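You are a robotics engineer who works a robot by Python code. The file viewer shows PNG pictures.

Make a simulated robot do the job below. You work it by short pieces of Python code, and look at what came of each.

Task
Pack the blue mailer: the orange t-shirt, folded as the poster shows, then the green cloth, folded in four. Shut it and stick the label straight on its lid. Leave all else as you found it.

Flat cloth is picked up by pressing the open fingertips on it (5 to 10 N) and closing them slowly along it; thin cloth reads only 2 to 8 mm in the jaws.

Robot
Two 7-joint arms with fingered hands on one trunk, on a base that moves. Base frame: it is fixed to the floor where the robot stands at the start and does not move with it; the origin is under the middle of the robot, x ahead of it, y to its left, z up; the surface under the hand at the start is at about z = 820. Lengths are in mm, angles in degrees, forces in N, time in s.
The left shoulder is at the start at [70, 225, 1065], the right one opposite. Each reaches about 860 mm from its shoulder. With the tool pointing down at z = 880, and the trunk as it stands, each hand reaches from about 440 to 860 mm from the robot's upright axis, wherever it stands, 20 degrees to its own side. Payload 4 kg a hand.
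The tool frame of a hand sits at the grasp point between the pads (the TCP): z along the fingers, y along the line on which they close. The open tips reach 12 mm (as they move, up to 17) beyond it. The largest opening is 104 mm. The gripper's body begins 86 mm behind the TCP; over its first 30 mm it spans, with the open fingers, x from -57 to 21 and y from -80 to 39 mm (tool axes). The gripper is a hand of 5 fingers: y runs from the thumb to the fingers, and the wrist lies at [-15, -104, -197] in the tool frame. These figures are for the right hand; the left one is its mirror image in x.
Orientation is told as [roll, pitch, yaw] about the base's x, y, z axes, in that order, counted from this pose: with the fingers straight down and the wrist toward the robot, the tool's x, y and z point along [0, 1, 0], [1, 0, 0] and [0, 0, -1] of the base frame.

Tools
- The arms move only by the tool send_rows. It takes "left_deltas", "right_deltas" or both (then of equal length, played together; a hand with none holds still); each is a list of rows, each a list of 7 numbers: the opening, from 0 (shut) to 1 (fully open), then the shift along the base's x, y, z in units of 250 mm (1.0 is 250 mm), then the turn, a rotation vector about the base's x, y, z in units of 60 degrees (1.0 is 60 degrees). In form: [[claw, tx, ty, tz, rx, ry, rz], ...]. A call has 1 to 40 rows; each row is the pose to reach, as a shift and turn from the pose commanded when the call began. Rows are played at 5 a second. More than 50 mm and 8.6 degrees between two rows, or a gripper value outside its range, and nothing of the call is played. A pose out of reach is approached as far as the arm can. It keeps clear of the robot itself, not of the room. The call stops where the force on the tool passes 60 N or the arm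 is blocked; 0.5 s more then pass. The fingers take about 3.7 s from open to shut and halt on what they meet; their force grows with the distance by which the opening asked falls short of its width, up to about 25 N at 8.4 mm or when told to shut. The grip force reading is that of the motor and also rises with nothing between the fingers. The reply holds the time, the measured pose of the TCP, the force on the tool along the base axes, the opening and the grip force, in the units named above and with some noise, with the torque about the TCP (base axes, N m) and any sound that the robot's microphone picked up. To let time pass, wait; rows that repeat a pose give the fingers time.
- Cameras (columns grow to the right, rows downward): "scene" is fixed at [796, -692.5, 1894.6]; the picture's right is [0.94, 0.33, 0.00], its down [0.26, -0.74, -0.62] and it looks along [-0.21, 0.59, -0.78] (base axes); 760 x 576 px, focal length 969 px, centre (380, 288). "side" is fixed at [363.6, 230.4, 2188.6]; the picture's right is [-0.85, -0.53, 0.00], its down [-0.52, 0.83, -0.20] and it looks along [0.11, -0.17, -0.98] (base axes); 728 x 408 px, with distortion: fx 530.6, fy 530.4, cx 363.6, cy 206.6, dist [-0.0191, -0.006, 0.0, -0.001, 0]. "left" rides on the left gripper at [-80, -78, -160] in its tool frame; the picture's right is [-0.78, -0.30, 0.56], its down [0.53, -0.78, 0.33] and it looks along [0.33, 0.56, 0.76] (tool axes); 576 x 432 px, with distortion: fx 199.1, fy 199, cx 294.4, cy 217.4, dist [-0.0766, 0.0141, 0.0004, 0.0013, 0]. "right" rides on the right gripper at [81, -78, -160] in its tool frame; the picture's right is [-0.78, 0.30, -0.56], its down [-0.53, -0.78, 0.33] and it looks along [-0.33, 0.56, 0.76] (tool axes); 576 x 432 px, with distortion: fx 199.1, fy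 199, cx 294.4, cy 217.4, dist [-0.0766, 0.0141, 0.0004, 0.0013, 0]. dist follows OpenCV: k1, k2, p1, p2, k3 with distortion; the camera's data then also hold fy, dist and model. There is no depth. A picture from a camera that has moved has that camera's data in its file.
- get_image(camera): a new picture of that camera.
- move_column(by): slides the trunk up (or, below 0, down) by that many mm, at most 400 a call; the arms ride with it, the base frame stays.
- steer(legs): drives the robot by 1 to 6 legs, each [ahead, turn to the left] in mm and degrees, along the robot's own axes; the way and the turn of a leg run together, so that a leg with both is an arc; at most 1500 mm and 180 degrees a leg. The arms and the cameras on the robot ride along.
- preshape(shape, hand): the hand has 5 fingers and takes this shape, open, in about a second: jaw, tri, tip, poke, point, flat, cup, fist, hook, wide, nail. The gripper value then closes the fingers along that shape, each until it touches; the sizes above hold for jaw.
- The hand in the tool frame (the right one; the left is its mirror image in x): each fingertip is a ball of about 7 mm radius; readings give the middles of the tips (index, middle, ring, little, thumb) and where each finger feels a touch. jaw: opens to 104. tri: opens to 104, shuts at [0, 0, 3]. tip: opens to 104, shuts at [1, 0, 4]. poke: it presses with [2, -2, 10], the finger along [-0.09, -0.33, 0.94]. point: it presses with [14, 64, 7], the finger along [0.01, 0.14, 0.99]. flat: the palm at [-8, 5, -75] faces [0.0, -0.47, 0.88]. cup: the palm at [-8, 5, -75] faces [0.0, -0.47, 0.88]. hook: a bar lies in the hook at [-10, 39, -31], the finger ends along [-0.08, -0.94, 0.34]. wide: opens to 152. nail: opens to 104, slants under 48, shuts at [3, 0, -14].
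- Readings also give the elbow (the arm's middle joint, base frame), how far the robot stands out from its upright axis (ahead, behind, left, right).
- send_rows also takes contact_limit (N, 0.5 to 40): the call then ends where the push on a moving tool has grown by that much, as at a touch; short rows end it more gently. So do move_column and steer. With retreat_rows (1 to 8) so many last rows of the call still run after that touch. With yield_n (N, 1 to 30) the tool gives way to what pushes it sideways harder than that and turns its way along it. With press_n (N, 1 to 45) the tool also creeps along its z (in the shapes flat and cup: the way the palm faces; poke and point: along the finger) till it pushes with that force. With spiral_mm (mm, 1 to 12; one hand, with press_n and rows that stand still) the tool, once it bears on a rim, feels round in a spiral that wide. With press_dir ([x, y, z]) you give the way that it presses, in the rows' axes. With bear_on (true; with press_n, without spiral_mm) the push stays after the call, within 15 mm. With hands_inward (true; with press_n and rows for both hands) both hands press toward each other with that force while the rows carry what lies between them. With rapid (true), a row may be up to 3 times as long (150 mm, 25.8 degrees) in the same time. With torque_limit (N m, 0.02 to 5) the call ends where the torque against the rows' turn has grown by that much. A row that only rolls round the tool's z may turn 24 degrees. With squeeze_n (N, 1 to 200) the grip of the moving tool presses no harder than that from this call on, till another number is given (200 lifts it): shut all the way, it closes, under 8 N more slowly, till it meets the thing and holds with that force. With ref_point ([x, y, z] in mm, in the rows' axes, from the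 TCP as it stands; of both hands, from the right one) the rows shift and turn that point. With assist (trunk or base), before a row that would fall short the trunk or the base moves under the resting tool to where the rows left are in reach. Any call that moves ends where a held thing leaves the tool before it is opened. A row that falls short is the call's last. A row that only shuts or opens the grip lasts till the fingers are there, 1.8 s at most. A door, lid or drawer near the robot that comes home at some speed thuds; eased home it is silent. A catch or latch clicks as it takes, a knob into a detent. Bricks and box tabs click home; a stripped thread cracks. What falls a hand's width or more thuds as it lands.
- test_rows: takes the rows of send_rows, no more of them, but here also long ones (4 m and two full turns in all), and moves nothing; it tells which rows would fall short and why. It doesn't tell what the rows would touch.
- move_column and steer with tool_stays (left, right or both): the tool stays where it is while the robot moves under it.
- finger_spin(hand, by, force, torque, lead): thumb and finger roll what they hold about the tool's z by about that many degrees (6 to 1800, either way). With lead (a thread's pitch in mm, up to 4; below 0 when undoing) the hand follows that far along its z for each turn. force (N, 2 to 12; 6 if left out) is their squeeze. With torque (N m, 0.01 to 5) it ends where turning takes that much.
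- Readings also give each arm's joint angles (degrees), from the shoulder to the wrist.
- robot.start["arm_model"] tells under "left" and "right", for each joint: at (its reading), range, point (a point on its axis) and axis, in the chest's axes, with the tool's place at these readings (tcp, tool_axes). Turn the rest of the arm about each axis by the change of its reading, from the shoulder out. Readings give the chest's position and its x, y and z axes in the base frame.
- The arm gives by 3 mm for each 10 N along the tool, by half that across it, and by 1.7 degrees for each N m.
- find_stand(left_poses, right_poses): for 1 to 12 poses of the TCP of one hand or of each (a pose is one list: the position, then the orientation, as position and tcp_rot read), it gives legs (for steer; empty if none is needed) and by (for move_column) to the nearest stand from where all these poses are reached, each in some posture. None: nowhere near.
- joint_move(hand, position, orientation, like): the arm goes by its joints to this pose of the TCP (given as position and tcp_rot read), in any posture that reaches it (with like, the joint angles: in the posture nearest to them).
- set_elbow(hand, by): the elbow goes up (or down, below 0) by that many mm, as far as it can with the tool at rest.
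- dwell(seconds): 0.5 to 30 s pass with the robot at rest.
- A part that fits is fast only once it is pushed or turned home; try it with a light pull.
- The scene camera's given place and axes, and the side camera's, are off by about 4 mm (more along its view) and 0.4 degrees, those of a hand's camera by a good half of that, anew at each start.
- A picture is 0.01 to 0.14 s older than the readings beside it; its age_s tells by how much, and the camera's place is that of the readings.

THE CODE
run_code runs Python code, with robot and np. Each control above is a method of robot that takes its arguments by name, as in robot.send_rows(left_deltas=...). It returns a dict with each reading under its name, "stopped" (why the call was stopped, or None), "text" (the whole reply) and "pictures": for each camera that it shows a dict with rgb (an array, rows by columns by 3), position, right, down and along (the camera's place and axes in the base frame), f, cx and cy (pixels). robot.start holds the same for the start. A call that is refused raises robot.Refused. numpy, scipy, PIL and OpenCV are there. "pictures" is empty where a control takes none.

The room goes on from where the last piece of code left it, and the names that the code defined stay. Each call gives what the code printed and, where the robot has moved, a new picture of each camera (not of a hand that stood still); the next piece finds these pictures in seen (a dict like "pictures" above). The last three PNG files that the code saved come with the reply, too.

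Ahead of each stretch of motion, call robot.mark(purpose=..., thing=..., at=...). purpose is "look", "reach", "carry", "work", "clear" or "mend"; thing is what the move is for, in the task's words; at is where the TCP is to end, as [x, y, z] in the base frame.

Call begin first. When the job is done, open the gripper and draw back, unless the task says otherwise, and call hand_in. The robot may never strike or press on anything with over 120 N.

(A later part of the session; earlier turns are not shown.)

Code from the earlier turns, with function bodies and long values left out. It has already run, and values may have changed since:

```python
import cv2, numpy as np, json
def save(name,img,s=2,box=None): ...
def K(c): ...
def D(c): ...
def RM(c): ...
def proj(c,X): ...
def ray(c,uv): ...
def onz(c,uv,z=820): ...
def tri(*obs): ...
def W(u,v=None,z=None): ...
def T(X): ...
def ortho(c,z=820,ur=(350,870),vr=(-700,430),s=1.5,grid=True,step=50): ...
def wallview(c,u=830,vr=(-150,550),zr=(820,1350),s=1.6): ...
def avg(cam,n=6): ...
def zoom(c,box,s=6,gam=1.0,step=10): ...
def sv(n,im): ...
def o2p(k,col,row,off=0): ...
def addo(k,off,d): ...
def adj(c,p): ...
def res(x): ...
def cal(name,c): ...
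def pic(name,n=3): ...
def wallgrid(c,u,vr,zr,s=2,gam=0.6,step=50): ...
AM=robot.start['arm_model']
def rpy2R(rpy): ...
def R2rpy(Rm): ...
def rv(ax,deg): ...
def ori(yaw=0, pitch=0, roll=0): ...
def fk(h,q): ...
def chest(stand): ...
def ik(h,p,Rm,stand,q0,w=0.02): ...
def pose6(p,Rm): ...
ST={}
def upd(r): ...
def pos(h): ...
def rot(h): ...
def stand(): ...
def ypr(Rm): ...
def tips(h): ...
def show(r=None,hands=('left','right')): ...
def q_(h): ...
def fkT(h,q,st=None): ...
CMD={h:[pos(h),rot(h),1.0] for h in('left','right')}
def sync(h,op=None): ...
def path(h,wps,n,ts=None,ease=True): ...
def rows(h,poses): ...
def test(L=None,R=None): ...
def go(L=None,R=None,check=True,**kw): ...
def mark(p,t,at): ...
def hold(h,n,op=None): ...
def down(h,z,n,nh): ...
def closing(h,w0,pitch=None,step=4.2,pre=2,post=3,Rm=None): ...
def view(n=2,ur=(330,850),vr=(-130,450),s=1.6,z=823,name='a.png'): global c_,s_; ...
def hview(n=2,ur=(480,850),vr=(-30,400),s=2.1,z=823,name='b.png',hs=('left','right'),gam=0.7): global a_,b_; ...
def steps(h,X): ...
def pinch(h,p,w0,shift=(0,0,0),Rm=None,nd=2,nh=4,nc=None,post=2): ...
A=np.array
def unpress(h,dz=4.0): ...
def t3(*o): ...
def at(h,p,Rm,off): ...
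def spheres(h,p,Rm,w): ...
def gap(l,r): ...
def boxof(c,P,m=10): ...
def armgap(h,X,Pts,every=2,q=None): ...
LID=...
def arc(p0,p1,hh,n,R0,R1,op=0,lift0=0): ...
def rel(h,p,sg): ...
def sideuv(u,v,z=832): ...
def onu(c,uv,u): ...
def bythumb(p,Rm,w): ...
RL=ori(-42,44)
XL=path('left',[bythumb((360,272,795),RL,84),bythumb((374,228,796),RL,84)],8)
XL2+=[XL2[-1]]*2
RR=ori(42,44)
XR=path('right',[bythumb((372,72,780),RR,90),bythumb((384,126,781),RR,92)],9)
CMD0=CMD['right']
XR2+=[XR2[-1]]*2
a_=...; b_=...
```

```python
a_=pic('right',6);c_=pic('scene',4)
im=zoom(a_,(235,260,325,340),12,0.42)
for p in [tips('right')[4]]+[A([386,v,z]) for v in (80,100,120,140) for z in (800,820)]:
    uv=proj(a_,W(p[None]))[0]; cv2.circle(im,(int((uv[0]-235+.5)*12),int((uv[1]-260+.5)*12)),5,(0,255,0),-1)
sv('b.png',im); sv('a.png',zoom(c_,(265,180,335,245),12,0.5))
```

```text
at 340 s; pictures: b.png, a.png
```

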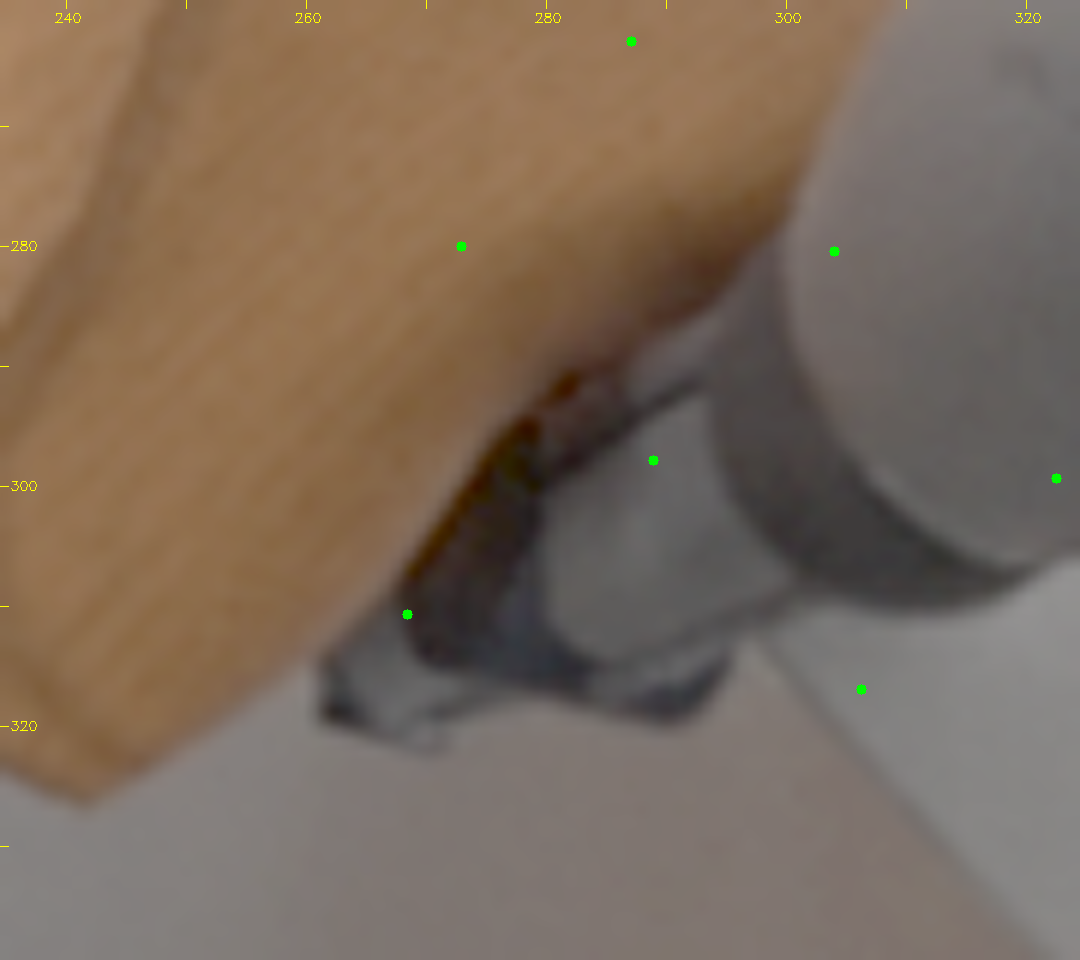

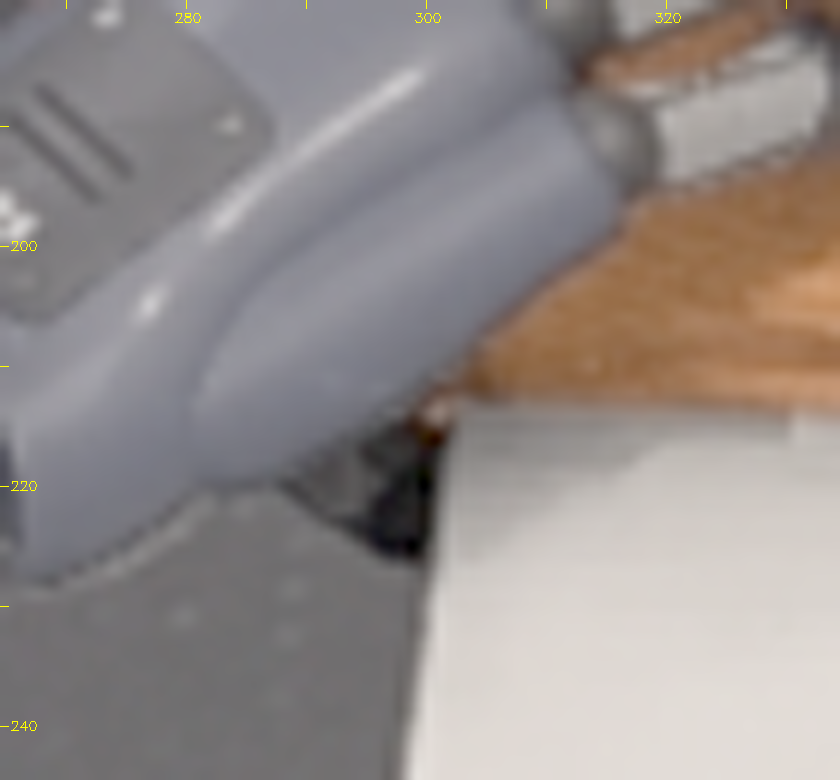

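```python
r=go(R=XR2,check=False)
print(tips('right'))
a_=pic('right',2);b_=pic('left',2);sv('b.png',np.hstack([zoom(b_,(260,130,460,330),4,0.7),zoom(a_,(150,130,350,330),4,0.6)]))
view(1,(270,670),(-30,370),2,832)
```

```text
t 343.3 stopped: None
  > left_mean force: [0.81, -1.7, 4.69]
  > right_mean force: [-2.33, 0.82, 0.68]
  > right joints allow a turn about the tool's z of: [140.0, -280.0]
stand [ -31.2  176.9   -0.2 1146.6]
right [375.9 130.4 835.9] ypr [42.4 44.1 -0.5] F [-1.8  1.3  2.5] w 0.0 g 15.3 elbow [ 139. -312.  974.] q [ 29.  56. -80. 130. -51. -33.  94.]
[[376.7 140.8 836.4]
 [388.6 127.3 835.6]
 [396.2 110.7 836.3]
 [399.   95.1 846.4]
 [369.6 124.2 822.6]]
at 345 s; pictures: scene, right, side, b.png, a.png
```

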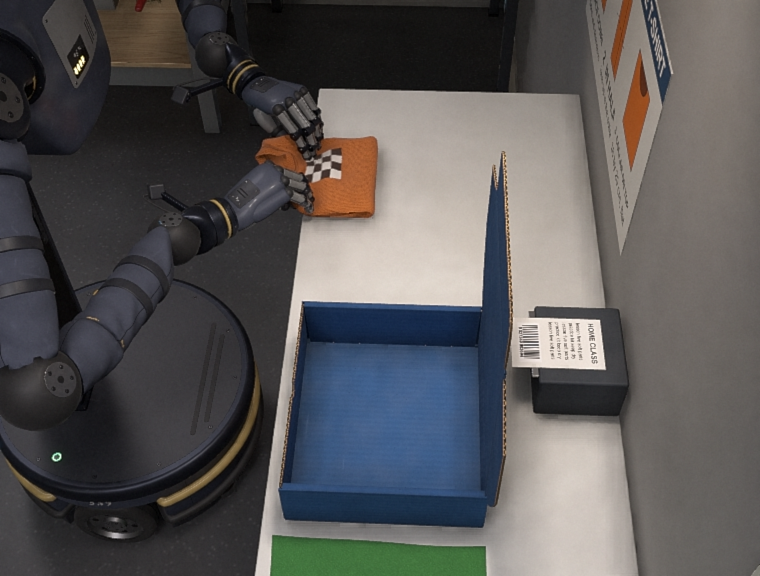

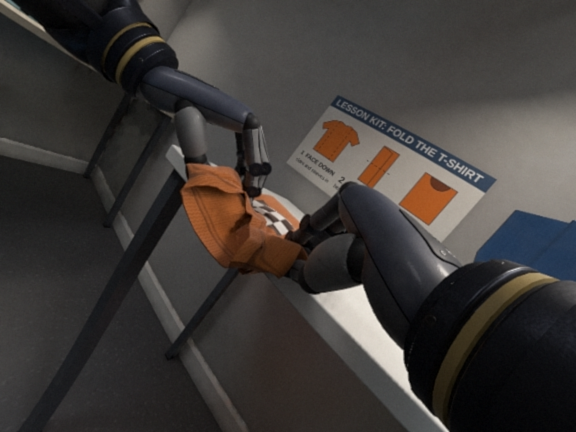

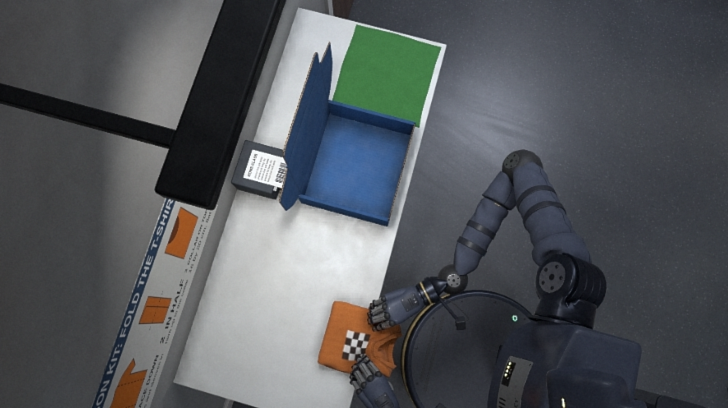

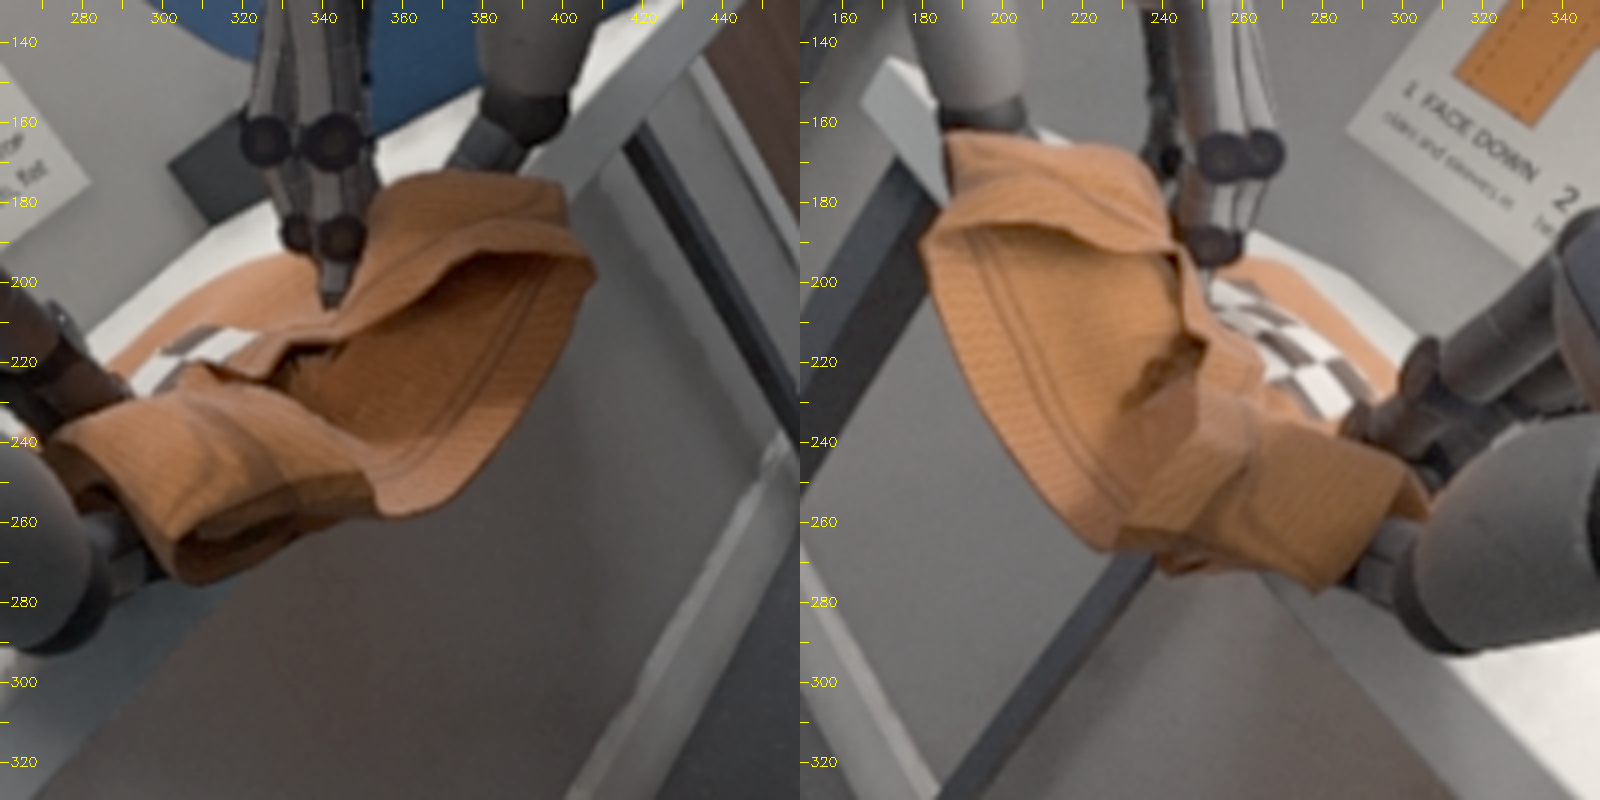

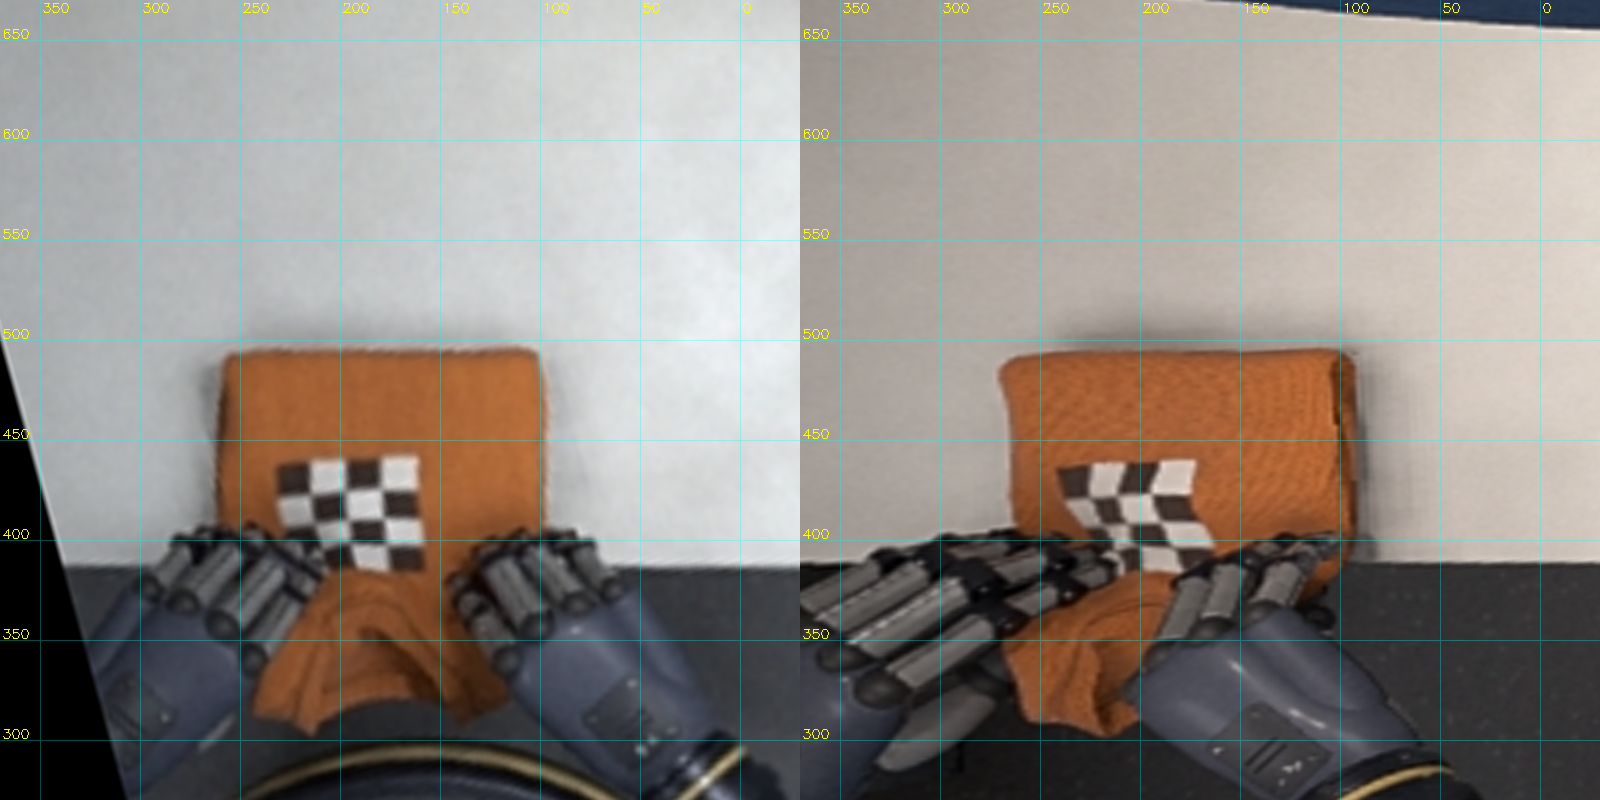

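```python
import inspect
print(pos('left'),pos('right'),stand())
```

```text
[375.5 222.5 835. ] [375.9 130.4 835.9] (np.float64(-31.16758318175797), np.float64(176.8759501984603), np.float64(-0.16034119014763853), 1146.6)
at 345 s; pictures: none, as the robot has not moved
```

```python
view(2,(250,850),(-680,400),0.9,830)
sv('b.png',np.hstack([pic('left',2)['rgb'],pic('right',2)['rgb']]))
sv('c.png',c_['rgb'])
```

```text
at 345 s; pictures: a.png, b.png, c.png
```

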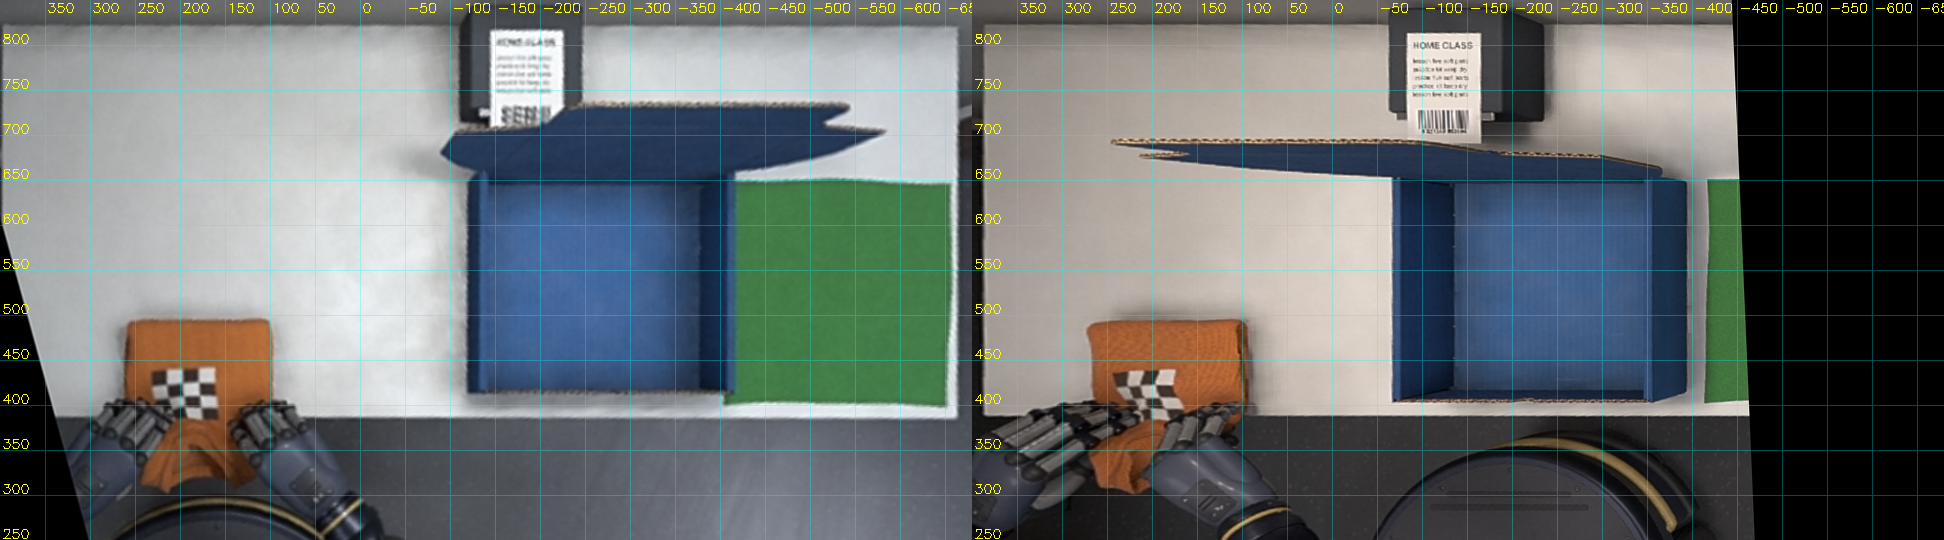

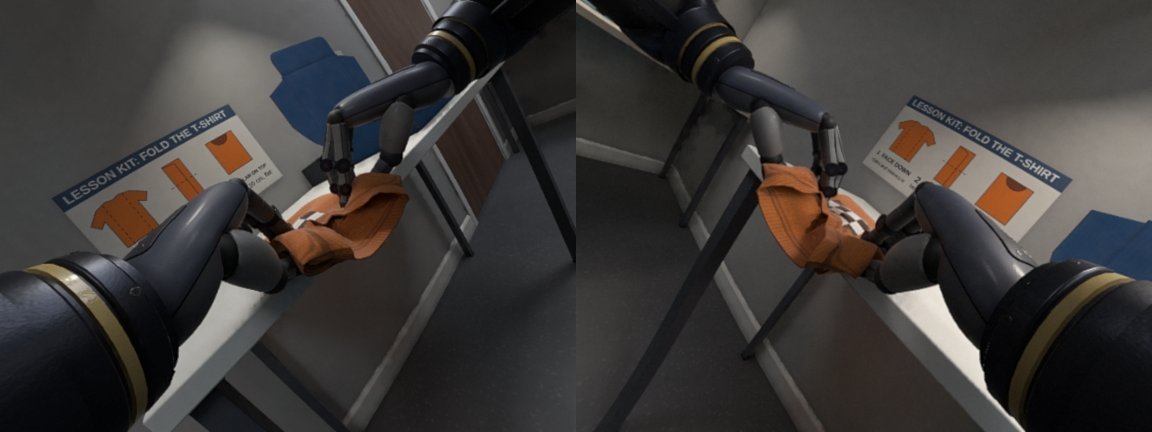

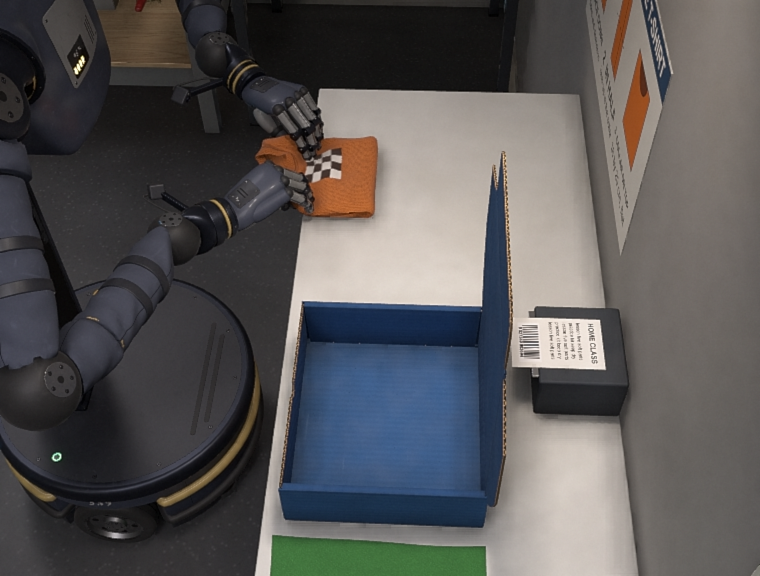

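```python
print(ST['trunk travel left (down, up)'], CMD['left'][0],CMD['left'][2],CMD['right'][0],CMD['right'][2])
XL=path('left',[((378,222,860),ori(-42,42,0),0),((398,222,900),ori(-42,37,0),0)],7)
XR=path('right',[((378,130,860),ori(42,42,0),0),((398,130,900),ori(42,37,0),0)],7)
print(steps('left',XL),steps('right',XR),gap((XL[-1][0],XL[-1][1],3),(XR[-1][0],XR[-1][1],3)))
mark('carry','orange t-shirt',(398,176,900))
r=go(L=XL,R=XR)
a_=pic('right',2);b_=pic('left',2);c_=pic('scene',2);s_=pic('side',2)
pts=A([(290,80,800),(510,280,800),(290,280,930),(510,80,930)])
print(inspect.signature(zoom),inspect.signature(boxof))
```

```text
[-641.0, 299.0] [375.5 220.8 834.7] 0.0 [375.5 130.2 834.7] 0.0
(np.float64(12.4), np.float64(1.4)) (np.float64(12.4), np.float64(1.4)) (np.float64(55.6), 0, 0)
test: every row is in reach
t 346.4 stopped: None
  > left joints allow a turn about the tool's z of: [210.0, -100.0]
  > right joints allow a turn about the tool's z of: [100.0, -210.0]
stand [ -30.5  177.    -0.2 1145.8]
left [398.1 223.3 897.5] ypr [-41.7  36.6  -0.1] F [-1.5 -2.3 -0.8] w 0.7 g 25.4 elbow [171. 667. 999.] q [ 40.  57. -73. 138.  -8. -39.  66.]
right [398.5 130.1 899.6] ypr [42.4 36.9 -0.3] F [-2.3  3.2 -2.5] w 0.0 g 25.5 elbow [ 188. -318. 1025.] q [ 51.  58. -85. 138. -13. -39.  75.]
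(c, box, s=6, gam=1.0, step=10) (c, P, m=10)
at 349 s; pictures: scene, right, left, side
```

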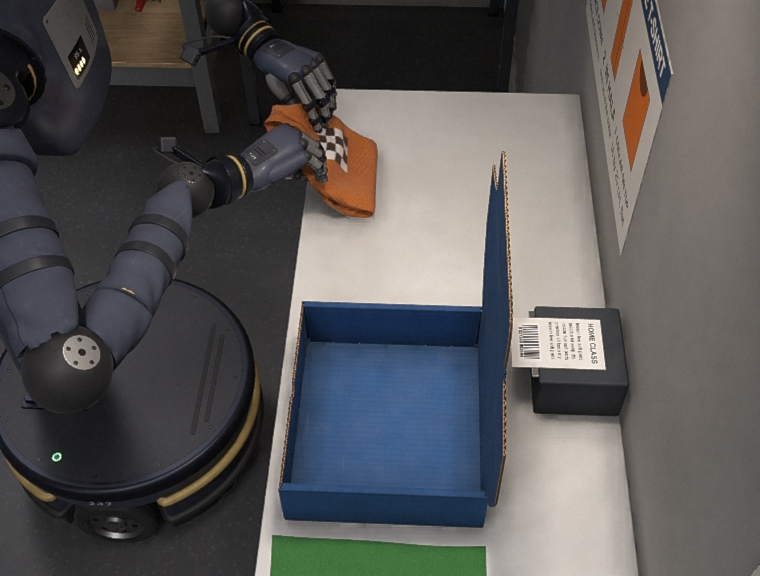

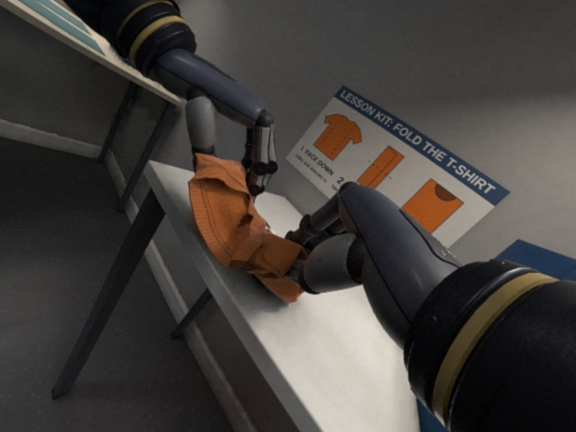

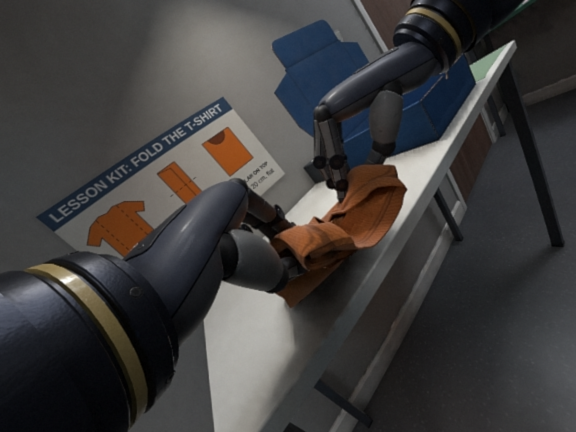

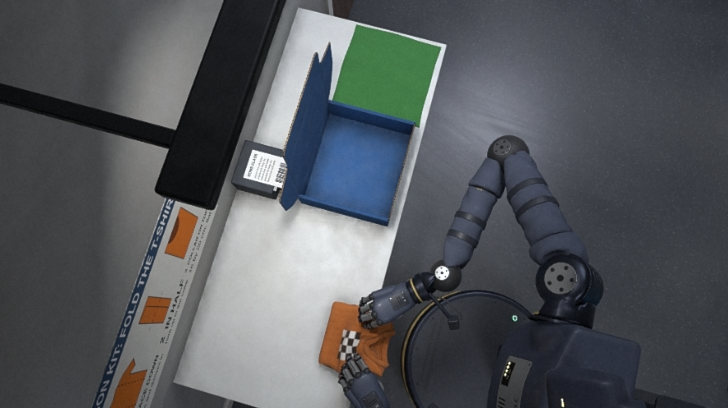

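```python
sv('a.png',zoom(c_,(250,85,400,235),7,0.8))
sv('b.png',np.hstack([zoom(b_,(240,140,430,320),5,0.6),zoom(a_,(160,135,350,315),5,0.6)]))
sv('c.png',zoom(s_,(305,285,420,400),8,0.8))
```

```text
at 349 s; pictures: a.png, b.png, c.png
```

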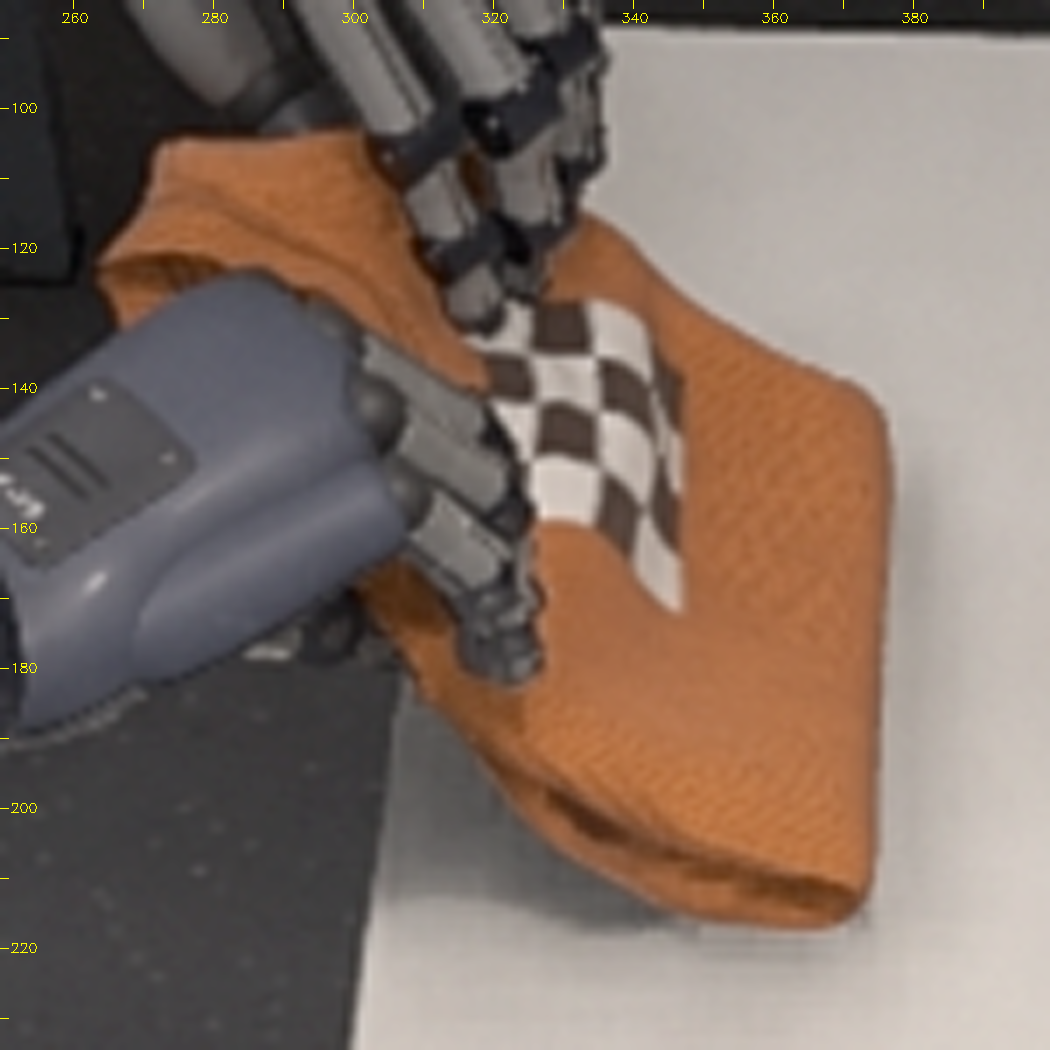

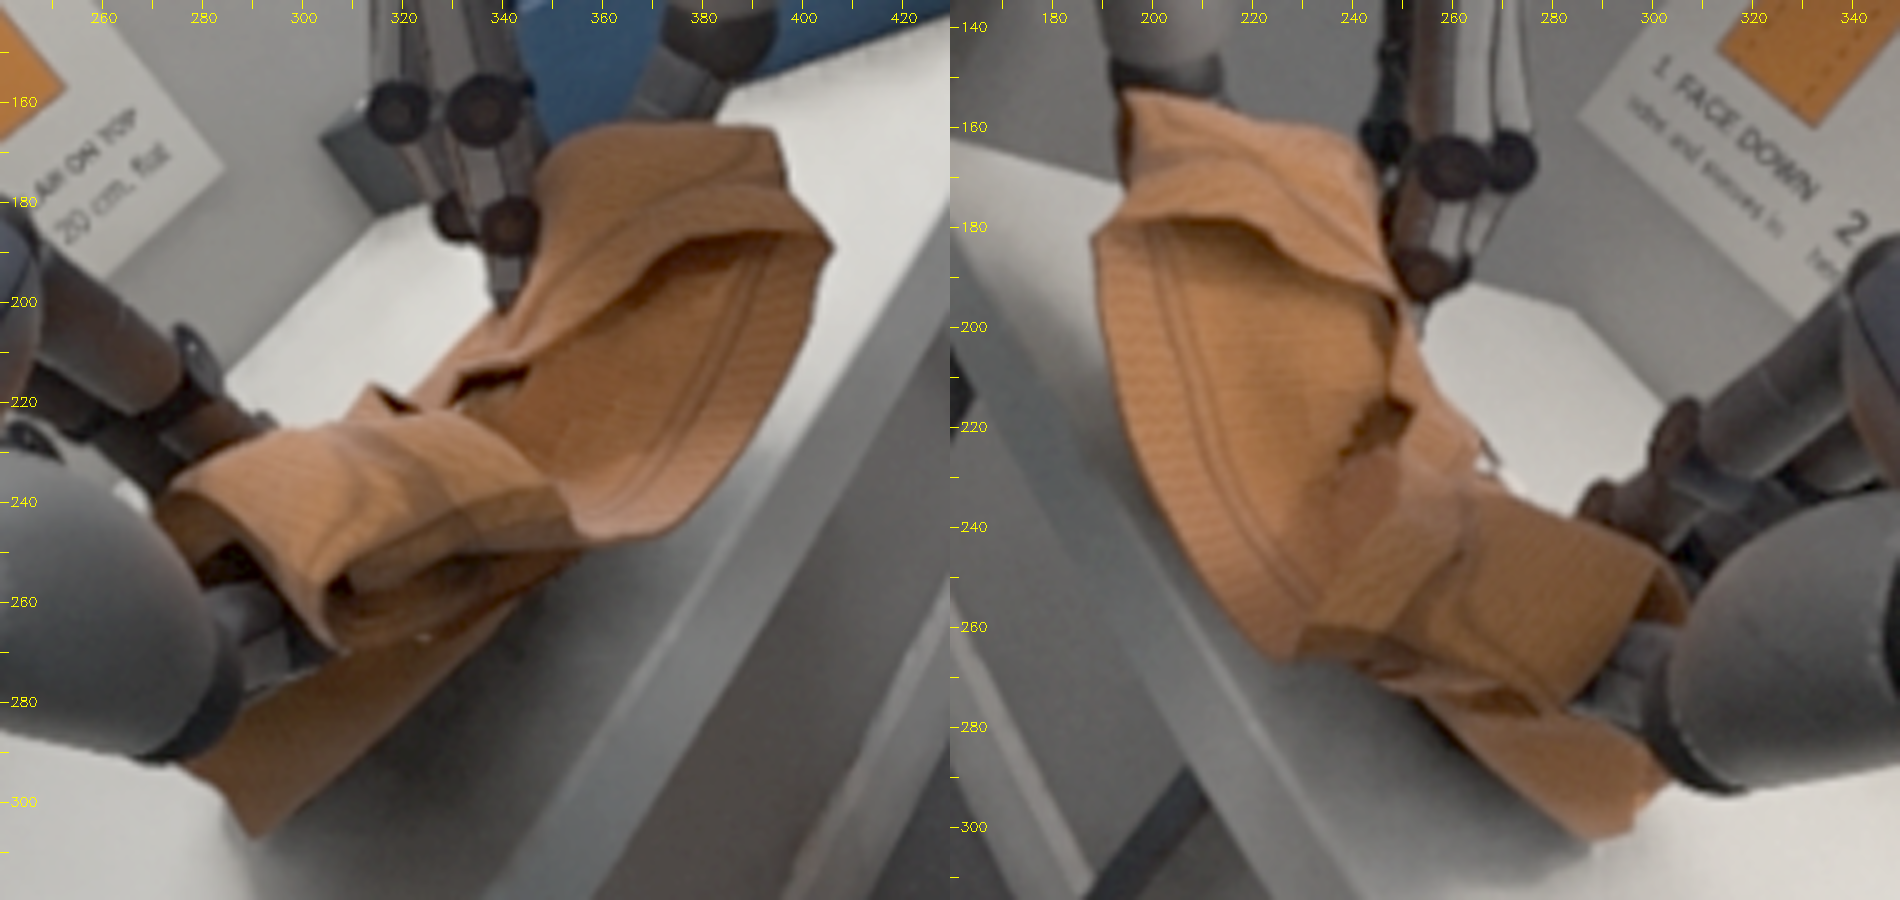

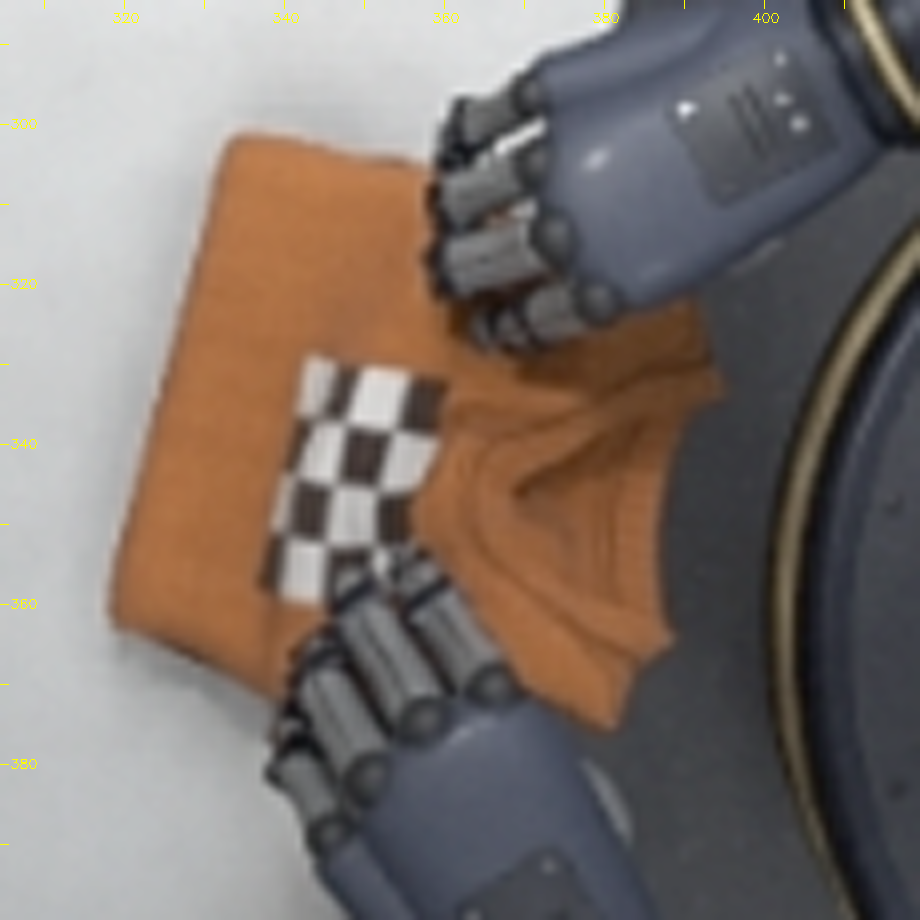

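```python
XL=path('left',[((432,222,950),ori(-42,32,0),0),((462,222,1045),ori(-42,26,0),0)],9)
XR=path('right',[((432,130,950),ori(42,32,0),0),((462,130,1045),ori(42,26,0),0)],9)
print(steps('left',XL),steps('right',XR),gap((XL[-1][0],XL[-1][1],3),(XR[-1][0],XR[-1][1],3)))
mark('carry','orange t-shirt',(462,176,1045))
r=go(L=XL,R=XR)
```

```text
(np.float64(22.2), np.float64(1.6)) (np.float64(22.2), np.float64(1.6)) (np.float64(43.9), 2, 2)
test: every row is in reach
t 351.6 stopped: None
  > left joints allow a turn about the tool's z of: [210.0, -120.0]
  > right joints allow a turn about the tool's z of: [120.0, -20.0]
stand [ -30.6  176.9   -0.2 1146.8]
left [ 461.9  224.3 1042.1] ypr [-41.8  25.8  -0.3] F [-0.7 -2.4 -0.1] w 0.6 g 25.2 elbow [ 256.  650. 1114.] q [ 80.  52. -73. 131.  50. -52.  48.]
right [ 462.3  130.2 1044.4] ypr [42.2 26.2 -0.3] F [-2.3  1.8 -2.2] w 0.0 g 24.6 elbow [ 253. -300. 1158.] q [ 93.  53. -87. 131.  48. -46.  55.]
at 352 s; pictures: scene, right, left, side
```

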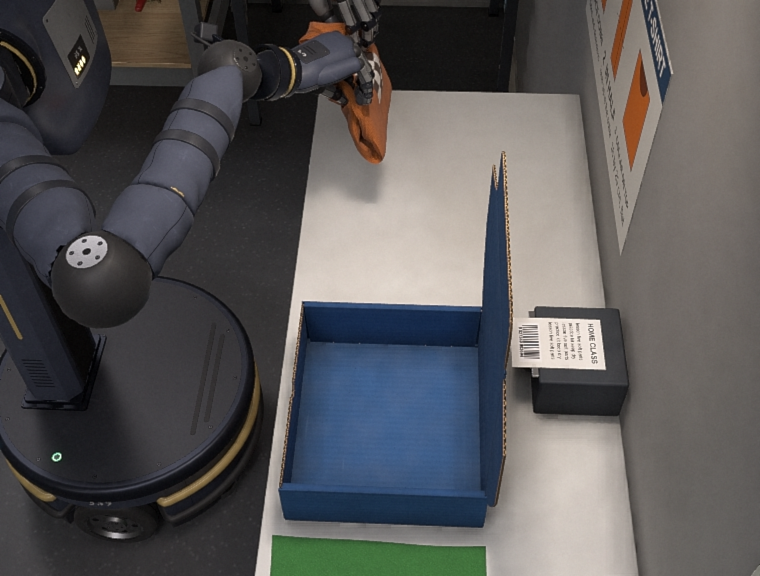

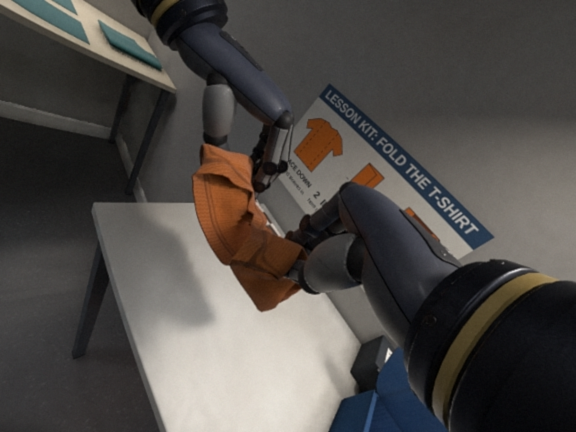

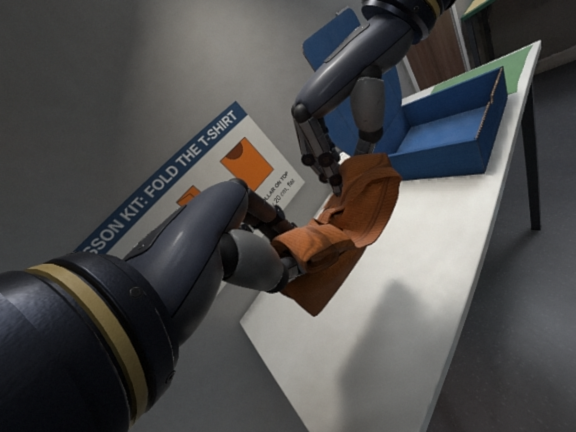

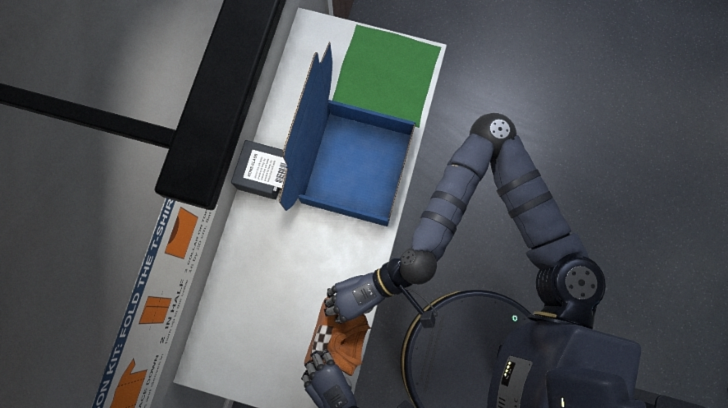

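```python
a_=pic('right',2);b_=pic('left',2);c_=pic('scene',2);s_=pic('side',2)
print(t3((c_,(377,162)),(a_,(300,295))), onu(c_,(377,162),490))
print('left corner',t3((a_,(262,310)),(b_,(283,290))), 'right corner',t3((b_,(315,316)),(c_,(376,162))))
print(AM['left']['range'],AM['right']['range'])
# box point cloud
def boxpts(u0=413,u1=648,v0=-119,v1=-389,zt=898):
    P=[]
    for z in np.linspace(825,zt,12):
        for u in np.arange(u0,u1+1,5):
            for v in (v0,v0-12,v1+12,v1): P.append((u,v,z))
        for v in np.arange(v1,v0+1,5):
            for u in (u0,u0+4,u1): P.append((u,v,z))
    return A(P,float)
BOX=boxpts()
def clr(h,p,Rm,w,P):
    S,rr=spheres(h,p,Rm,w); d=np.linalg.norm(S[:,None]-P[None],axis=2).min(1)-rr
    return round(d.min()),int(d.argmin())
for yaw in(35,42,50):
  for pit in(10,20,26,32):
    print(yaw,pit,[clr('right',(510,-300,z),ori(yaw,pit,0),w,BOX) for z,w in((840,3),(850,3),(850,36),(865,36))],gap(((510,-208,850),ori(-yaw,pit,0),36),((510,-300,850),ori(yaw,pit,0),36)), clr('right',(590,-300,950),ori(yaw,pit,0),3,LID))
for vs in(-290,-330,-380):
    st=(-31,vs,0,1146)
    print('stand',vs)
    for h,p,Rm in(('left',(510,-208,850),ori(-42,20,0)),('right',(510,-300,850),ori(42,20,0)),('left',(590,-208,950),ori(-42,26,0)),('left',(636,-455,835),ori(-30,0,0)),('right',(636,-635,835),ori(20,0,0)),('left',(415,-455,835),ori(-30,0,0)),('right',(415,-635,835),ori(20,0,0))):
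        q,e,_=ik(h,p,Rm,st,q_(h)); print('  ',h,p,q.round(),round(e,1))
```

```text
[511.   83.8 972.8] [15.1, 15.1]
[511.   83.8 972.8] [490.  294.1 751.9]
[ 381.9  178.4 1078.7] [79.5, 79.5]
[520.4 236.7 856.7] [44.7, 44.7]
left corner [ 381.9  178.4 1078.7] right corner [520.4 236.7 856.7]
[[-66.0, 170.0], [-23.0, 147.0], [-147.0, 147.0], [2.0, 144.0], [-164.0, 164.0], [-115.0, 115.0], [-172.0, 172.0]] [[-66.0, 170.0], [-23.0, 147.0], [-147.0, 147.0], [2.0, 144.0], [-164.0, 164.0], [-115.0, 115.0], [-172.0, 172.0]]
35 10 [(21, 27), (24, 27), (24, 27), (32, 27)] (np.float64(19.0), 2, 2) (3, 17)
35 20 [(14, 27), (14, 27), (14, 27), (20, 27)] (np.float64(29.4), 2, 2) (11, 17)
35 26 [(4, 21), (9, 27), (9, 27), (12, 27)] (np.float64(34.1), 1, 1) (17, 17)
35 32 [(-7, 21), (3, 21), (3, 21), (6, 27)] (np.float64(37.9), 1, 1) (22, 17)
42 10 [(16, 27), (19, 27), (19, 27), (27, 27)] (np.float64(13.0), 2, 2) (0, 17)
42 20 [(8, 27), (9, 27), (9, 27), (15, 27)] (np.float64(25.1), 2, 2) (9, 17)
42 26 [(2, 21), (4, 27), (4, 27), (8, 27)] (np.float64(30.0), 1, 1) (12, 17)
42 32 [(-8, 21), (1, 27), (1, 27), (2, 27)] (np.float64(34.4), 1, 1) (17, 17)
50 10 [(10, 27), (14, 27), (14, 27), (23, 27)] (np.float64(7.2), 2, 2) (0, 17)
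50 20 [(2, 27), (2, 27), (2, 27), (10, 27)] (np.float64(21.1), 2, 2) (6, 17)
50 26 [(-3, 27), (-3, 27), (-3, 27), (2, 27)] (np.float64(26.1), 1, 1) (10, 17)
50 32 [(-8, 21), (-6, 27), (-6, 27), (-5, 27)] (np.float64(31.2), 1, 1) (13, 17)
stand -290
   left (510, -208, 850) [ 62.  51. -83. 113.  35. -33.  40.] 0.0
   right (510, -300, 850) [ 70.  39. -93. 110.  25. -38.  57.] 0.0
   left (590, -208, 950) [ 75.  47. -81. 102.  57. -29.  26.] 0.0
   left (636, -455, 835) [ 74. -14. -80.  38.  54. -52.  27.] 0.1
   right (636, -635, 835) [ 74.  52. -84.  71.  84. -43.  -2.] 0.0
   left (415, -455, 835) [ 69.   1. -90.  98.  35. -78.  69.] 0.0
   right (415, -635, 835) [  79.   87. -102.  121.   61.  -37.   27.] 0.0
stand -330
   left (510, -208, 850) [ 63.  57. -85. 113.  41. -27.  35.] 0.0
   right (510, -300, 850) [ 70.  33. -93. 108.  23. -41.  59.] 0.0
   left (590, -208, 950) [ 74.  53. -80. 102.  66. -27.  16.] 0.0
   left (636, -455, 835) [ 74.  -5. -82.  49.  54. -53.  30.] 0.0
   right (636, -635, 835) [ 76.  50. -88.  75.  79. -42.   7.] 0.0
   left (415, -455, 835) [ 69.   8. -90. 104.  35. -78.  69.] 0.0
   right (415, -635, 835) [  79.   82. -102.  125.   52.  -41.   38.] 0.0
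stand -380
   left (510, -208, 850) [ 68.  64. -90. 112.  52. -20.  24.] 0.0
   right (510, -300, 850) [ 70.  24. -93. 103.  22. -45.  62.] 0.0
   left (590, -208, 950) [ 68.  58. -72. 101.  80. -28.  -2.] 0.0
   left (636, -455, 835) [ 74.   4. -83.  59.  55. -54.  31.] 0.0
   right (636, -635, 835) [ 78.  46. -92.  78.  73. -43.  18.] 0.0
   left (415, -455, 835) [ 68.  17. -89. 112.  34. -77.  68.] 0.0
   right (415, -635, 835) [  79.   75. -102.  128.   44.  -47.   51.] 0.0
at 352 s; pictures: none, as the robot has not moved
```

```python
print('right corner',t3((a_,(262,310)),(c_,(376,162))))
mark('carry','orange t-shirt',(462,-370,1044))
r=robot.steer(legs=[[0,-89.8],[547,0],[0,90]])
show(r,['left','right']); sync('left',0); sync('right',0)
```

```text
[499.  106.6 930.7] [1.7, 1.7]
right corner [499.  106.6 930.7]
t 363.1 stopped: None
stand [ -20.8 -374.6    3.  1146.8]
left [ 468.2 -300.6 1042.2] ypr [-38.4  25.5   0.1] F [-1.8 -0.3 -1. ] w 0.0 g 25.0 elbow [ 242.  112. 1114.] q [ 80.  52. -73. 131.  49. -53.  48.]
right [ 474.3 -394.7 1044. ] ypr [45.6 26.1 -0.2] F [-0.4  1.9 -2. ] w 0.0 g 24.8 elbow [ 287. -836. 1158.] q [ 93.  53. -87. 130.  48. -45.  54.]
at 363 s; pictures: scene, right, left, side
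```

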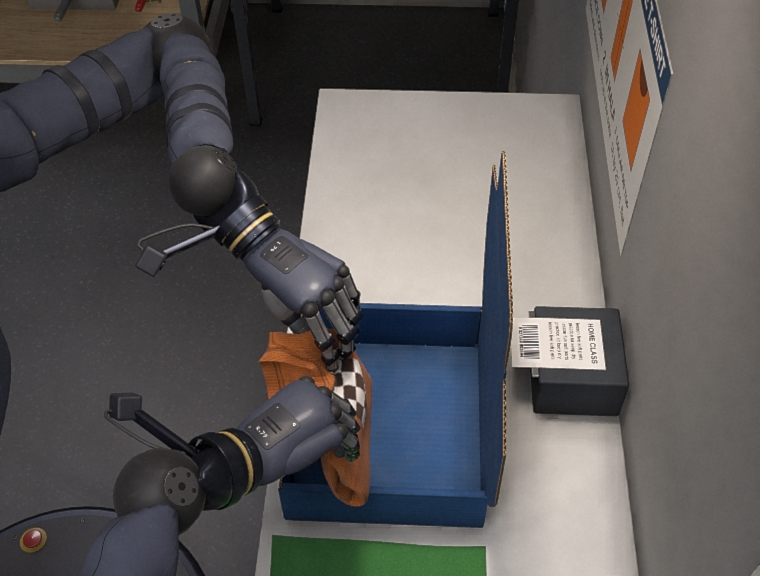

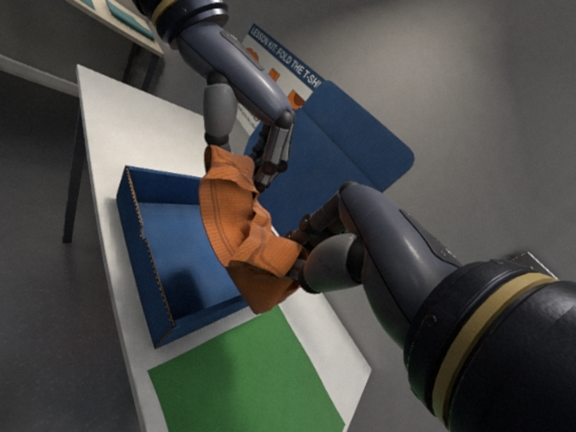

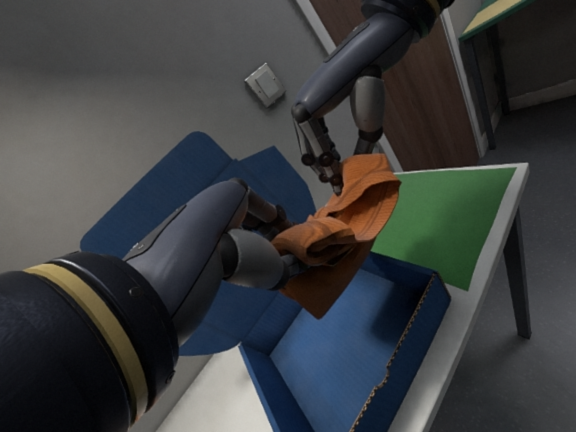

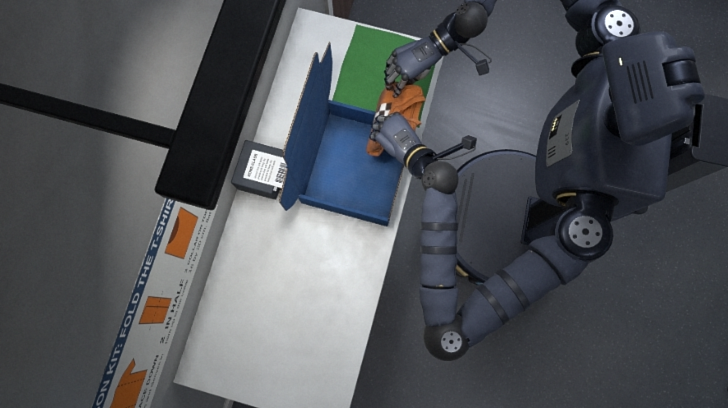

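```python
a_=pic('right',3);b_=pic('left',3);c_=pic('scene',2);s_=pic('side',2)
import cv2
def overlay(c,segs,s=2,gam=0.7,col=(0,255,255)):
    im=cv2.resize((255*(c['rgb']/255.)**gam).astype(np.uint8),None,fx=s,fy=s,interpolation=cv2.INTER_CUBIC)
    for p,q in segs:
        P=np.linspace(p,q,25); uv=proj(c,W(P))
        for x,y in uv:
            if np.isfinite(x) and abs(x)<5000 and abs(y)<5000: cv2.circle(im,(int((x+.5)*s),int((y+.5)*s)),1,col,-1)
    return im
def rect(u0,u1,v0,v1,z): 
    P=[(u0,v0,z),(u1,v0,z),(u1,v1,z),(u0,v1,z)]; return [(P[i],P[(i+1)%4]) for i in range(4)]
SG=rect(413,648,-119,-389,898)+rect(400,650,-410,-660,821)
sv('a.png',np.hstack([overlay(b_,SG,1.7),overlay(a_,SG,1.7)]))
sv('b.png',np.hstack([zoom(c_,(250,310,400,520),4,0.7),cv2.resize(zoom(s_,(355,70,440,170),8,0.7),(714,840))]))
```

```text
at 363 s; pictures: a.png, b.png
```

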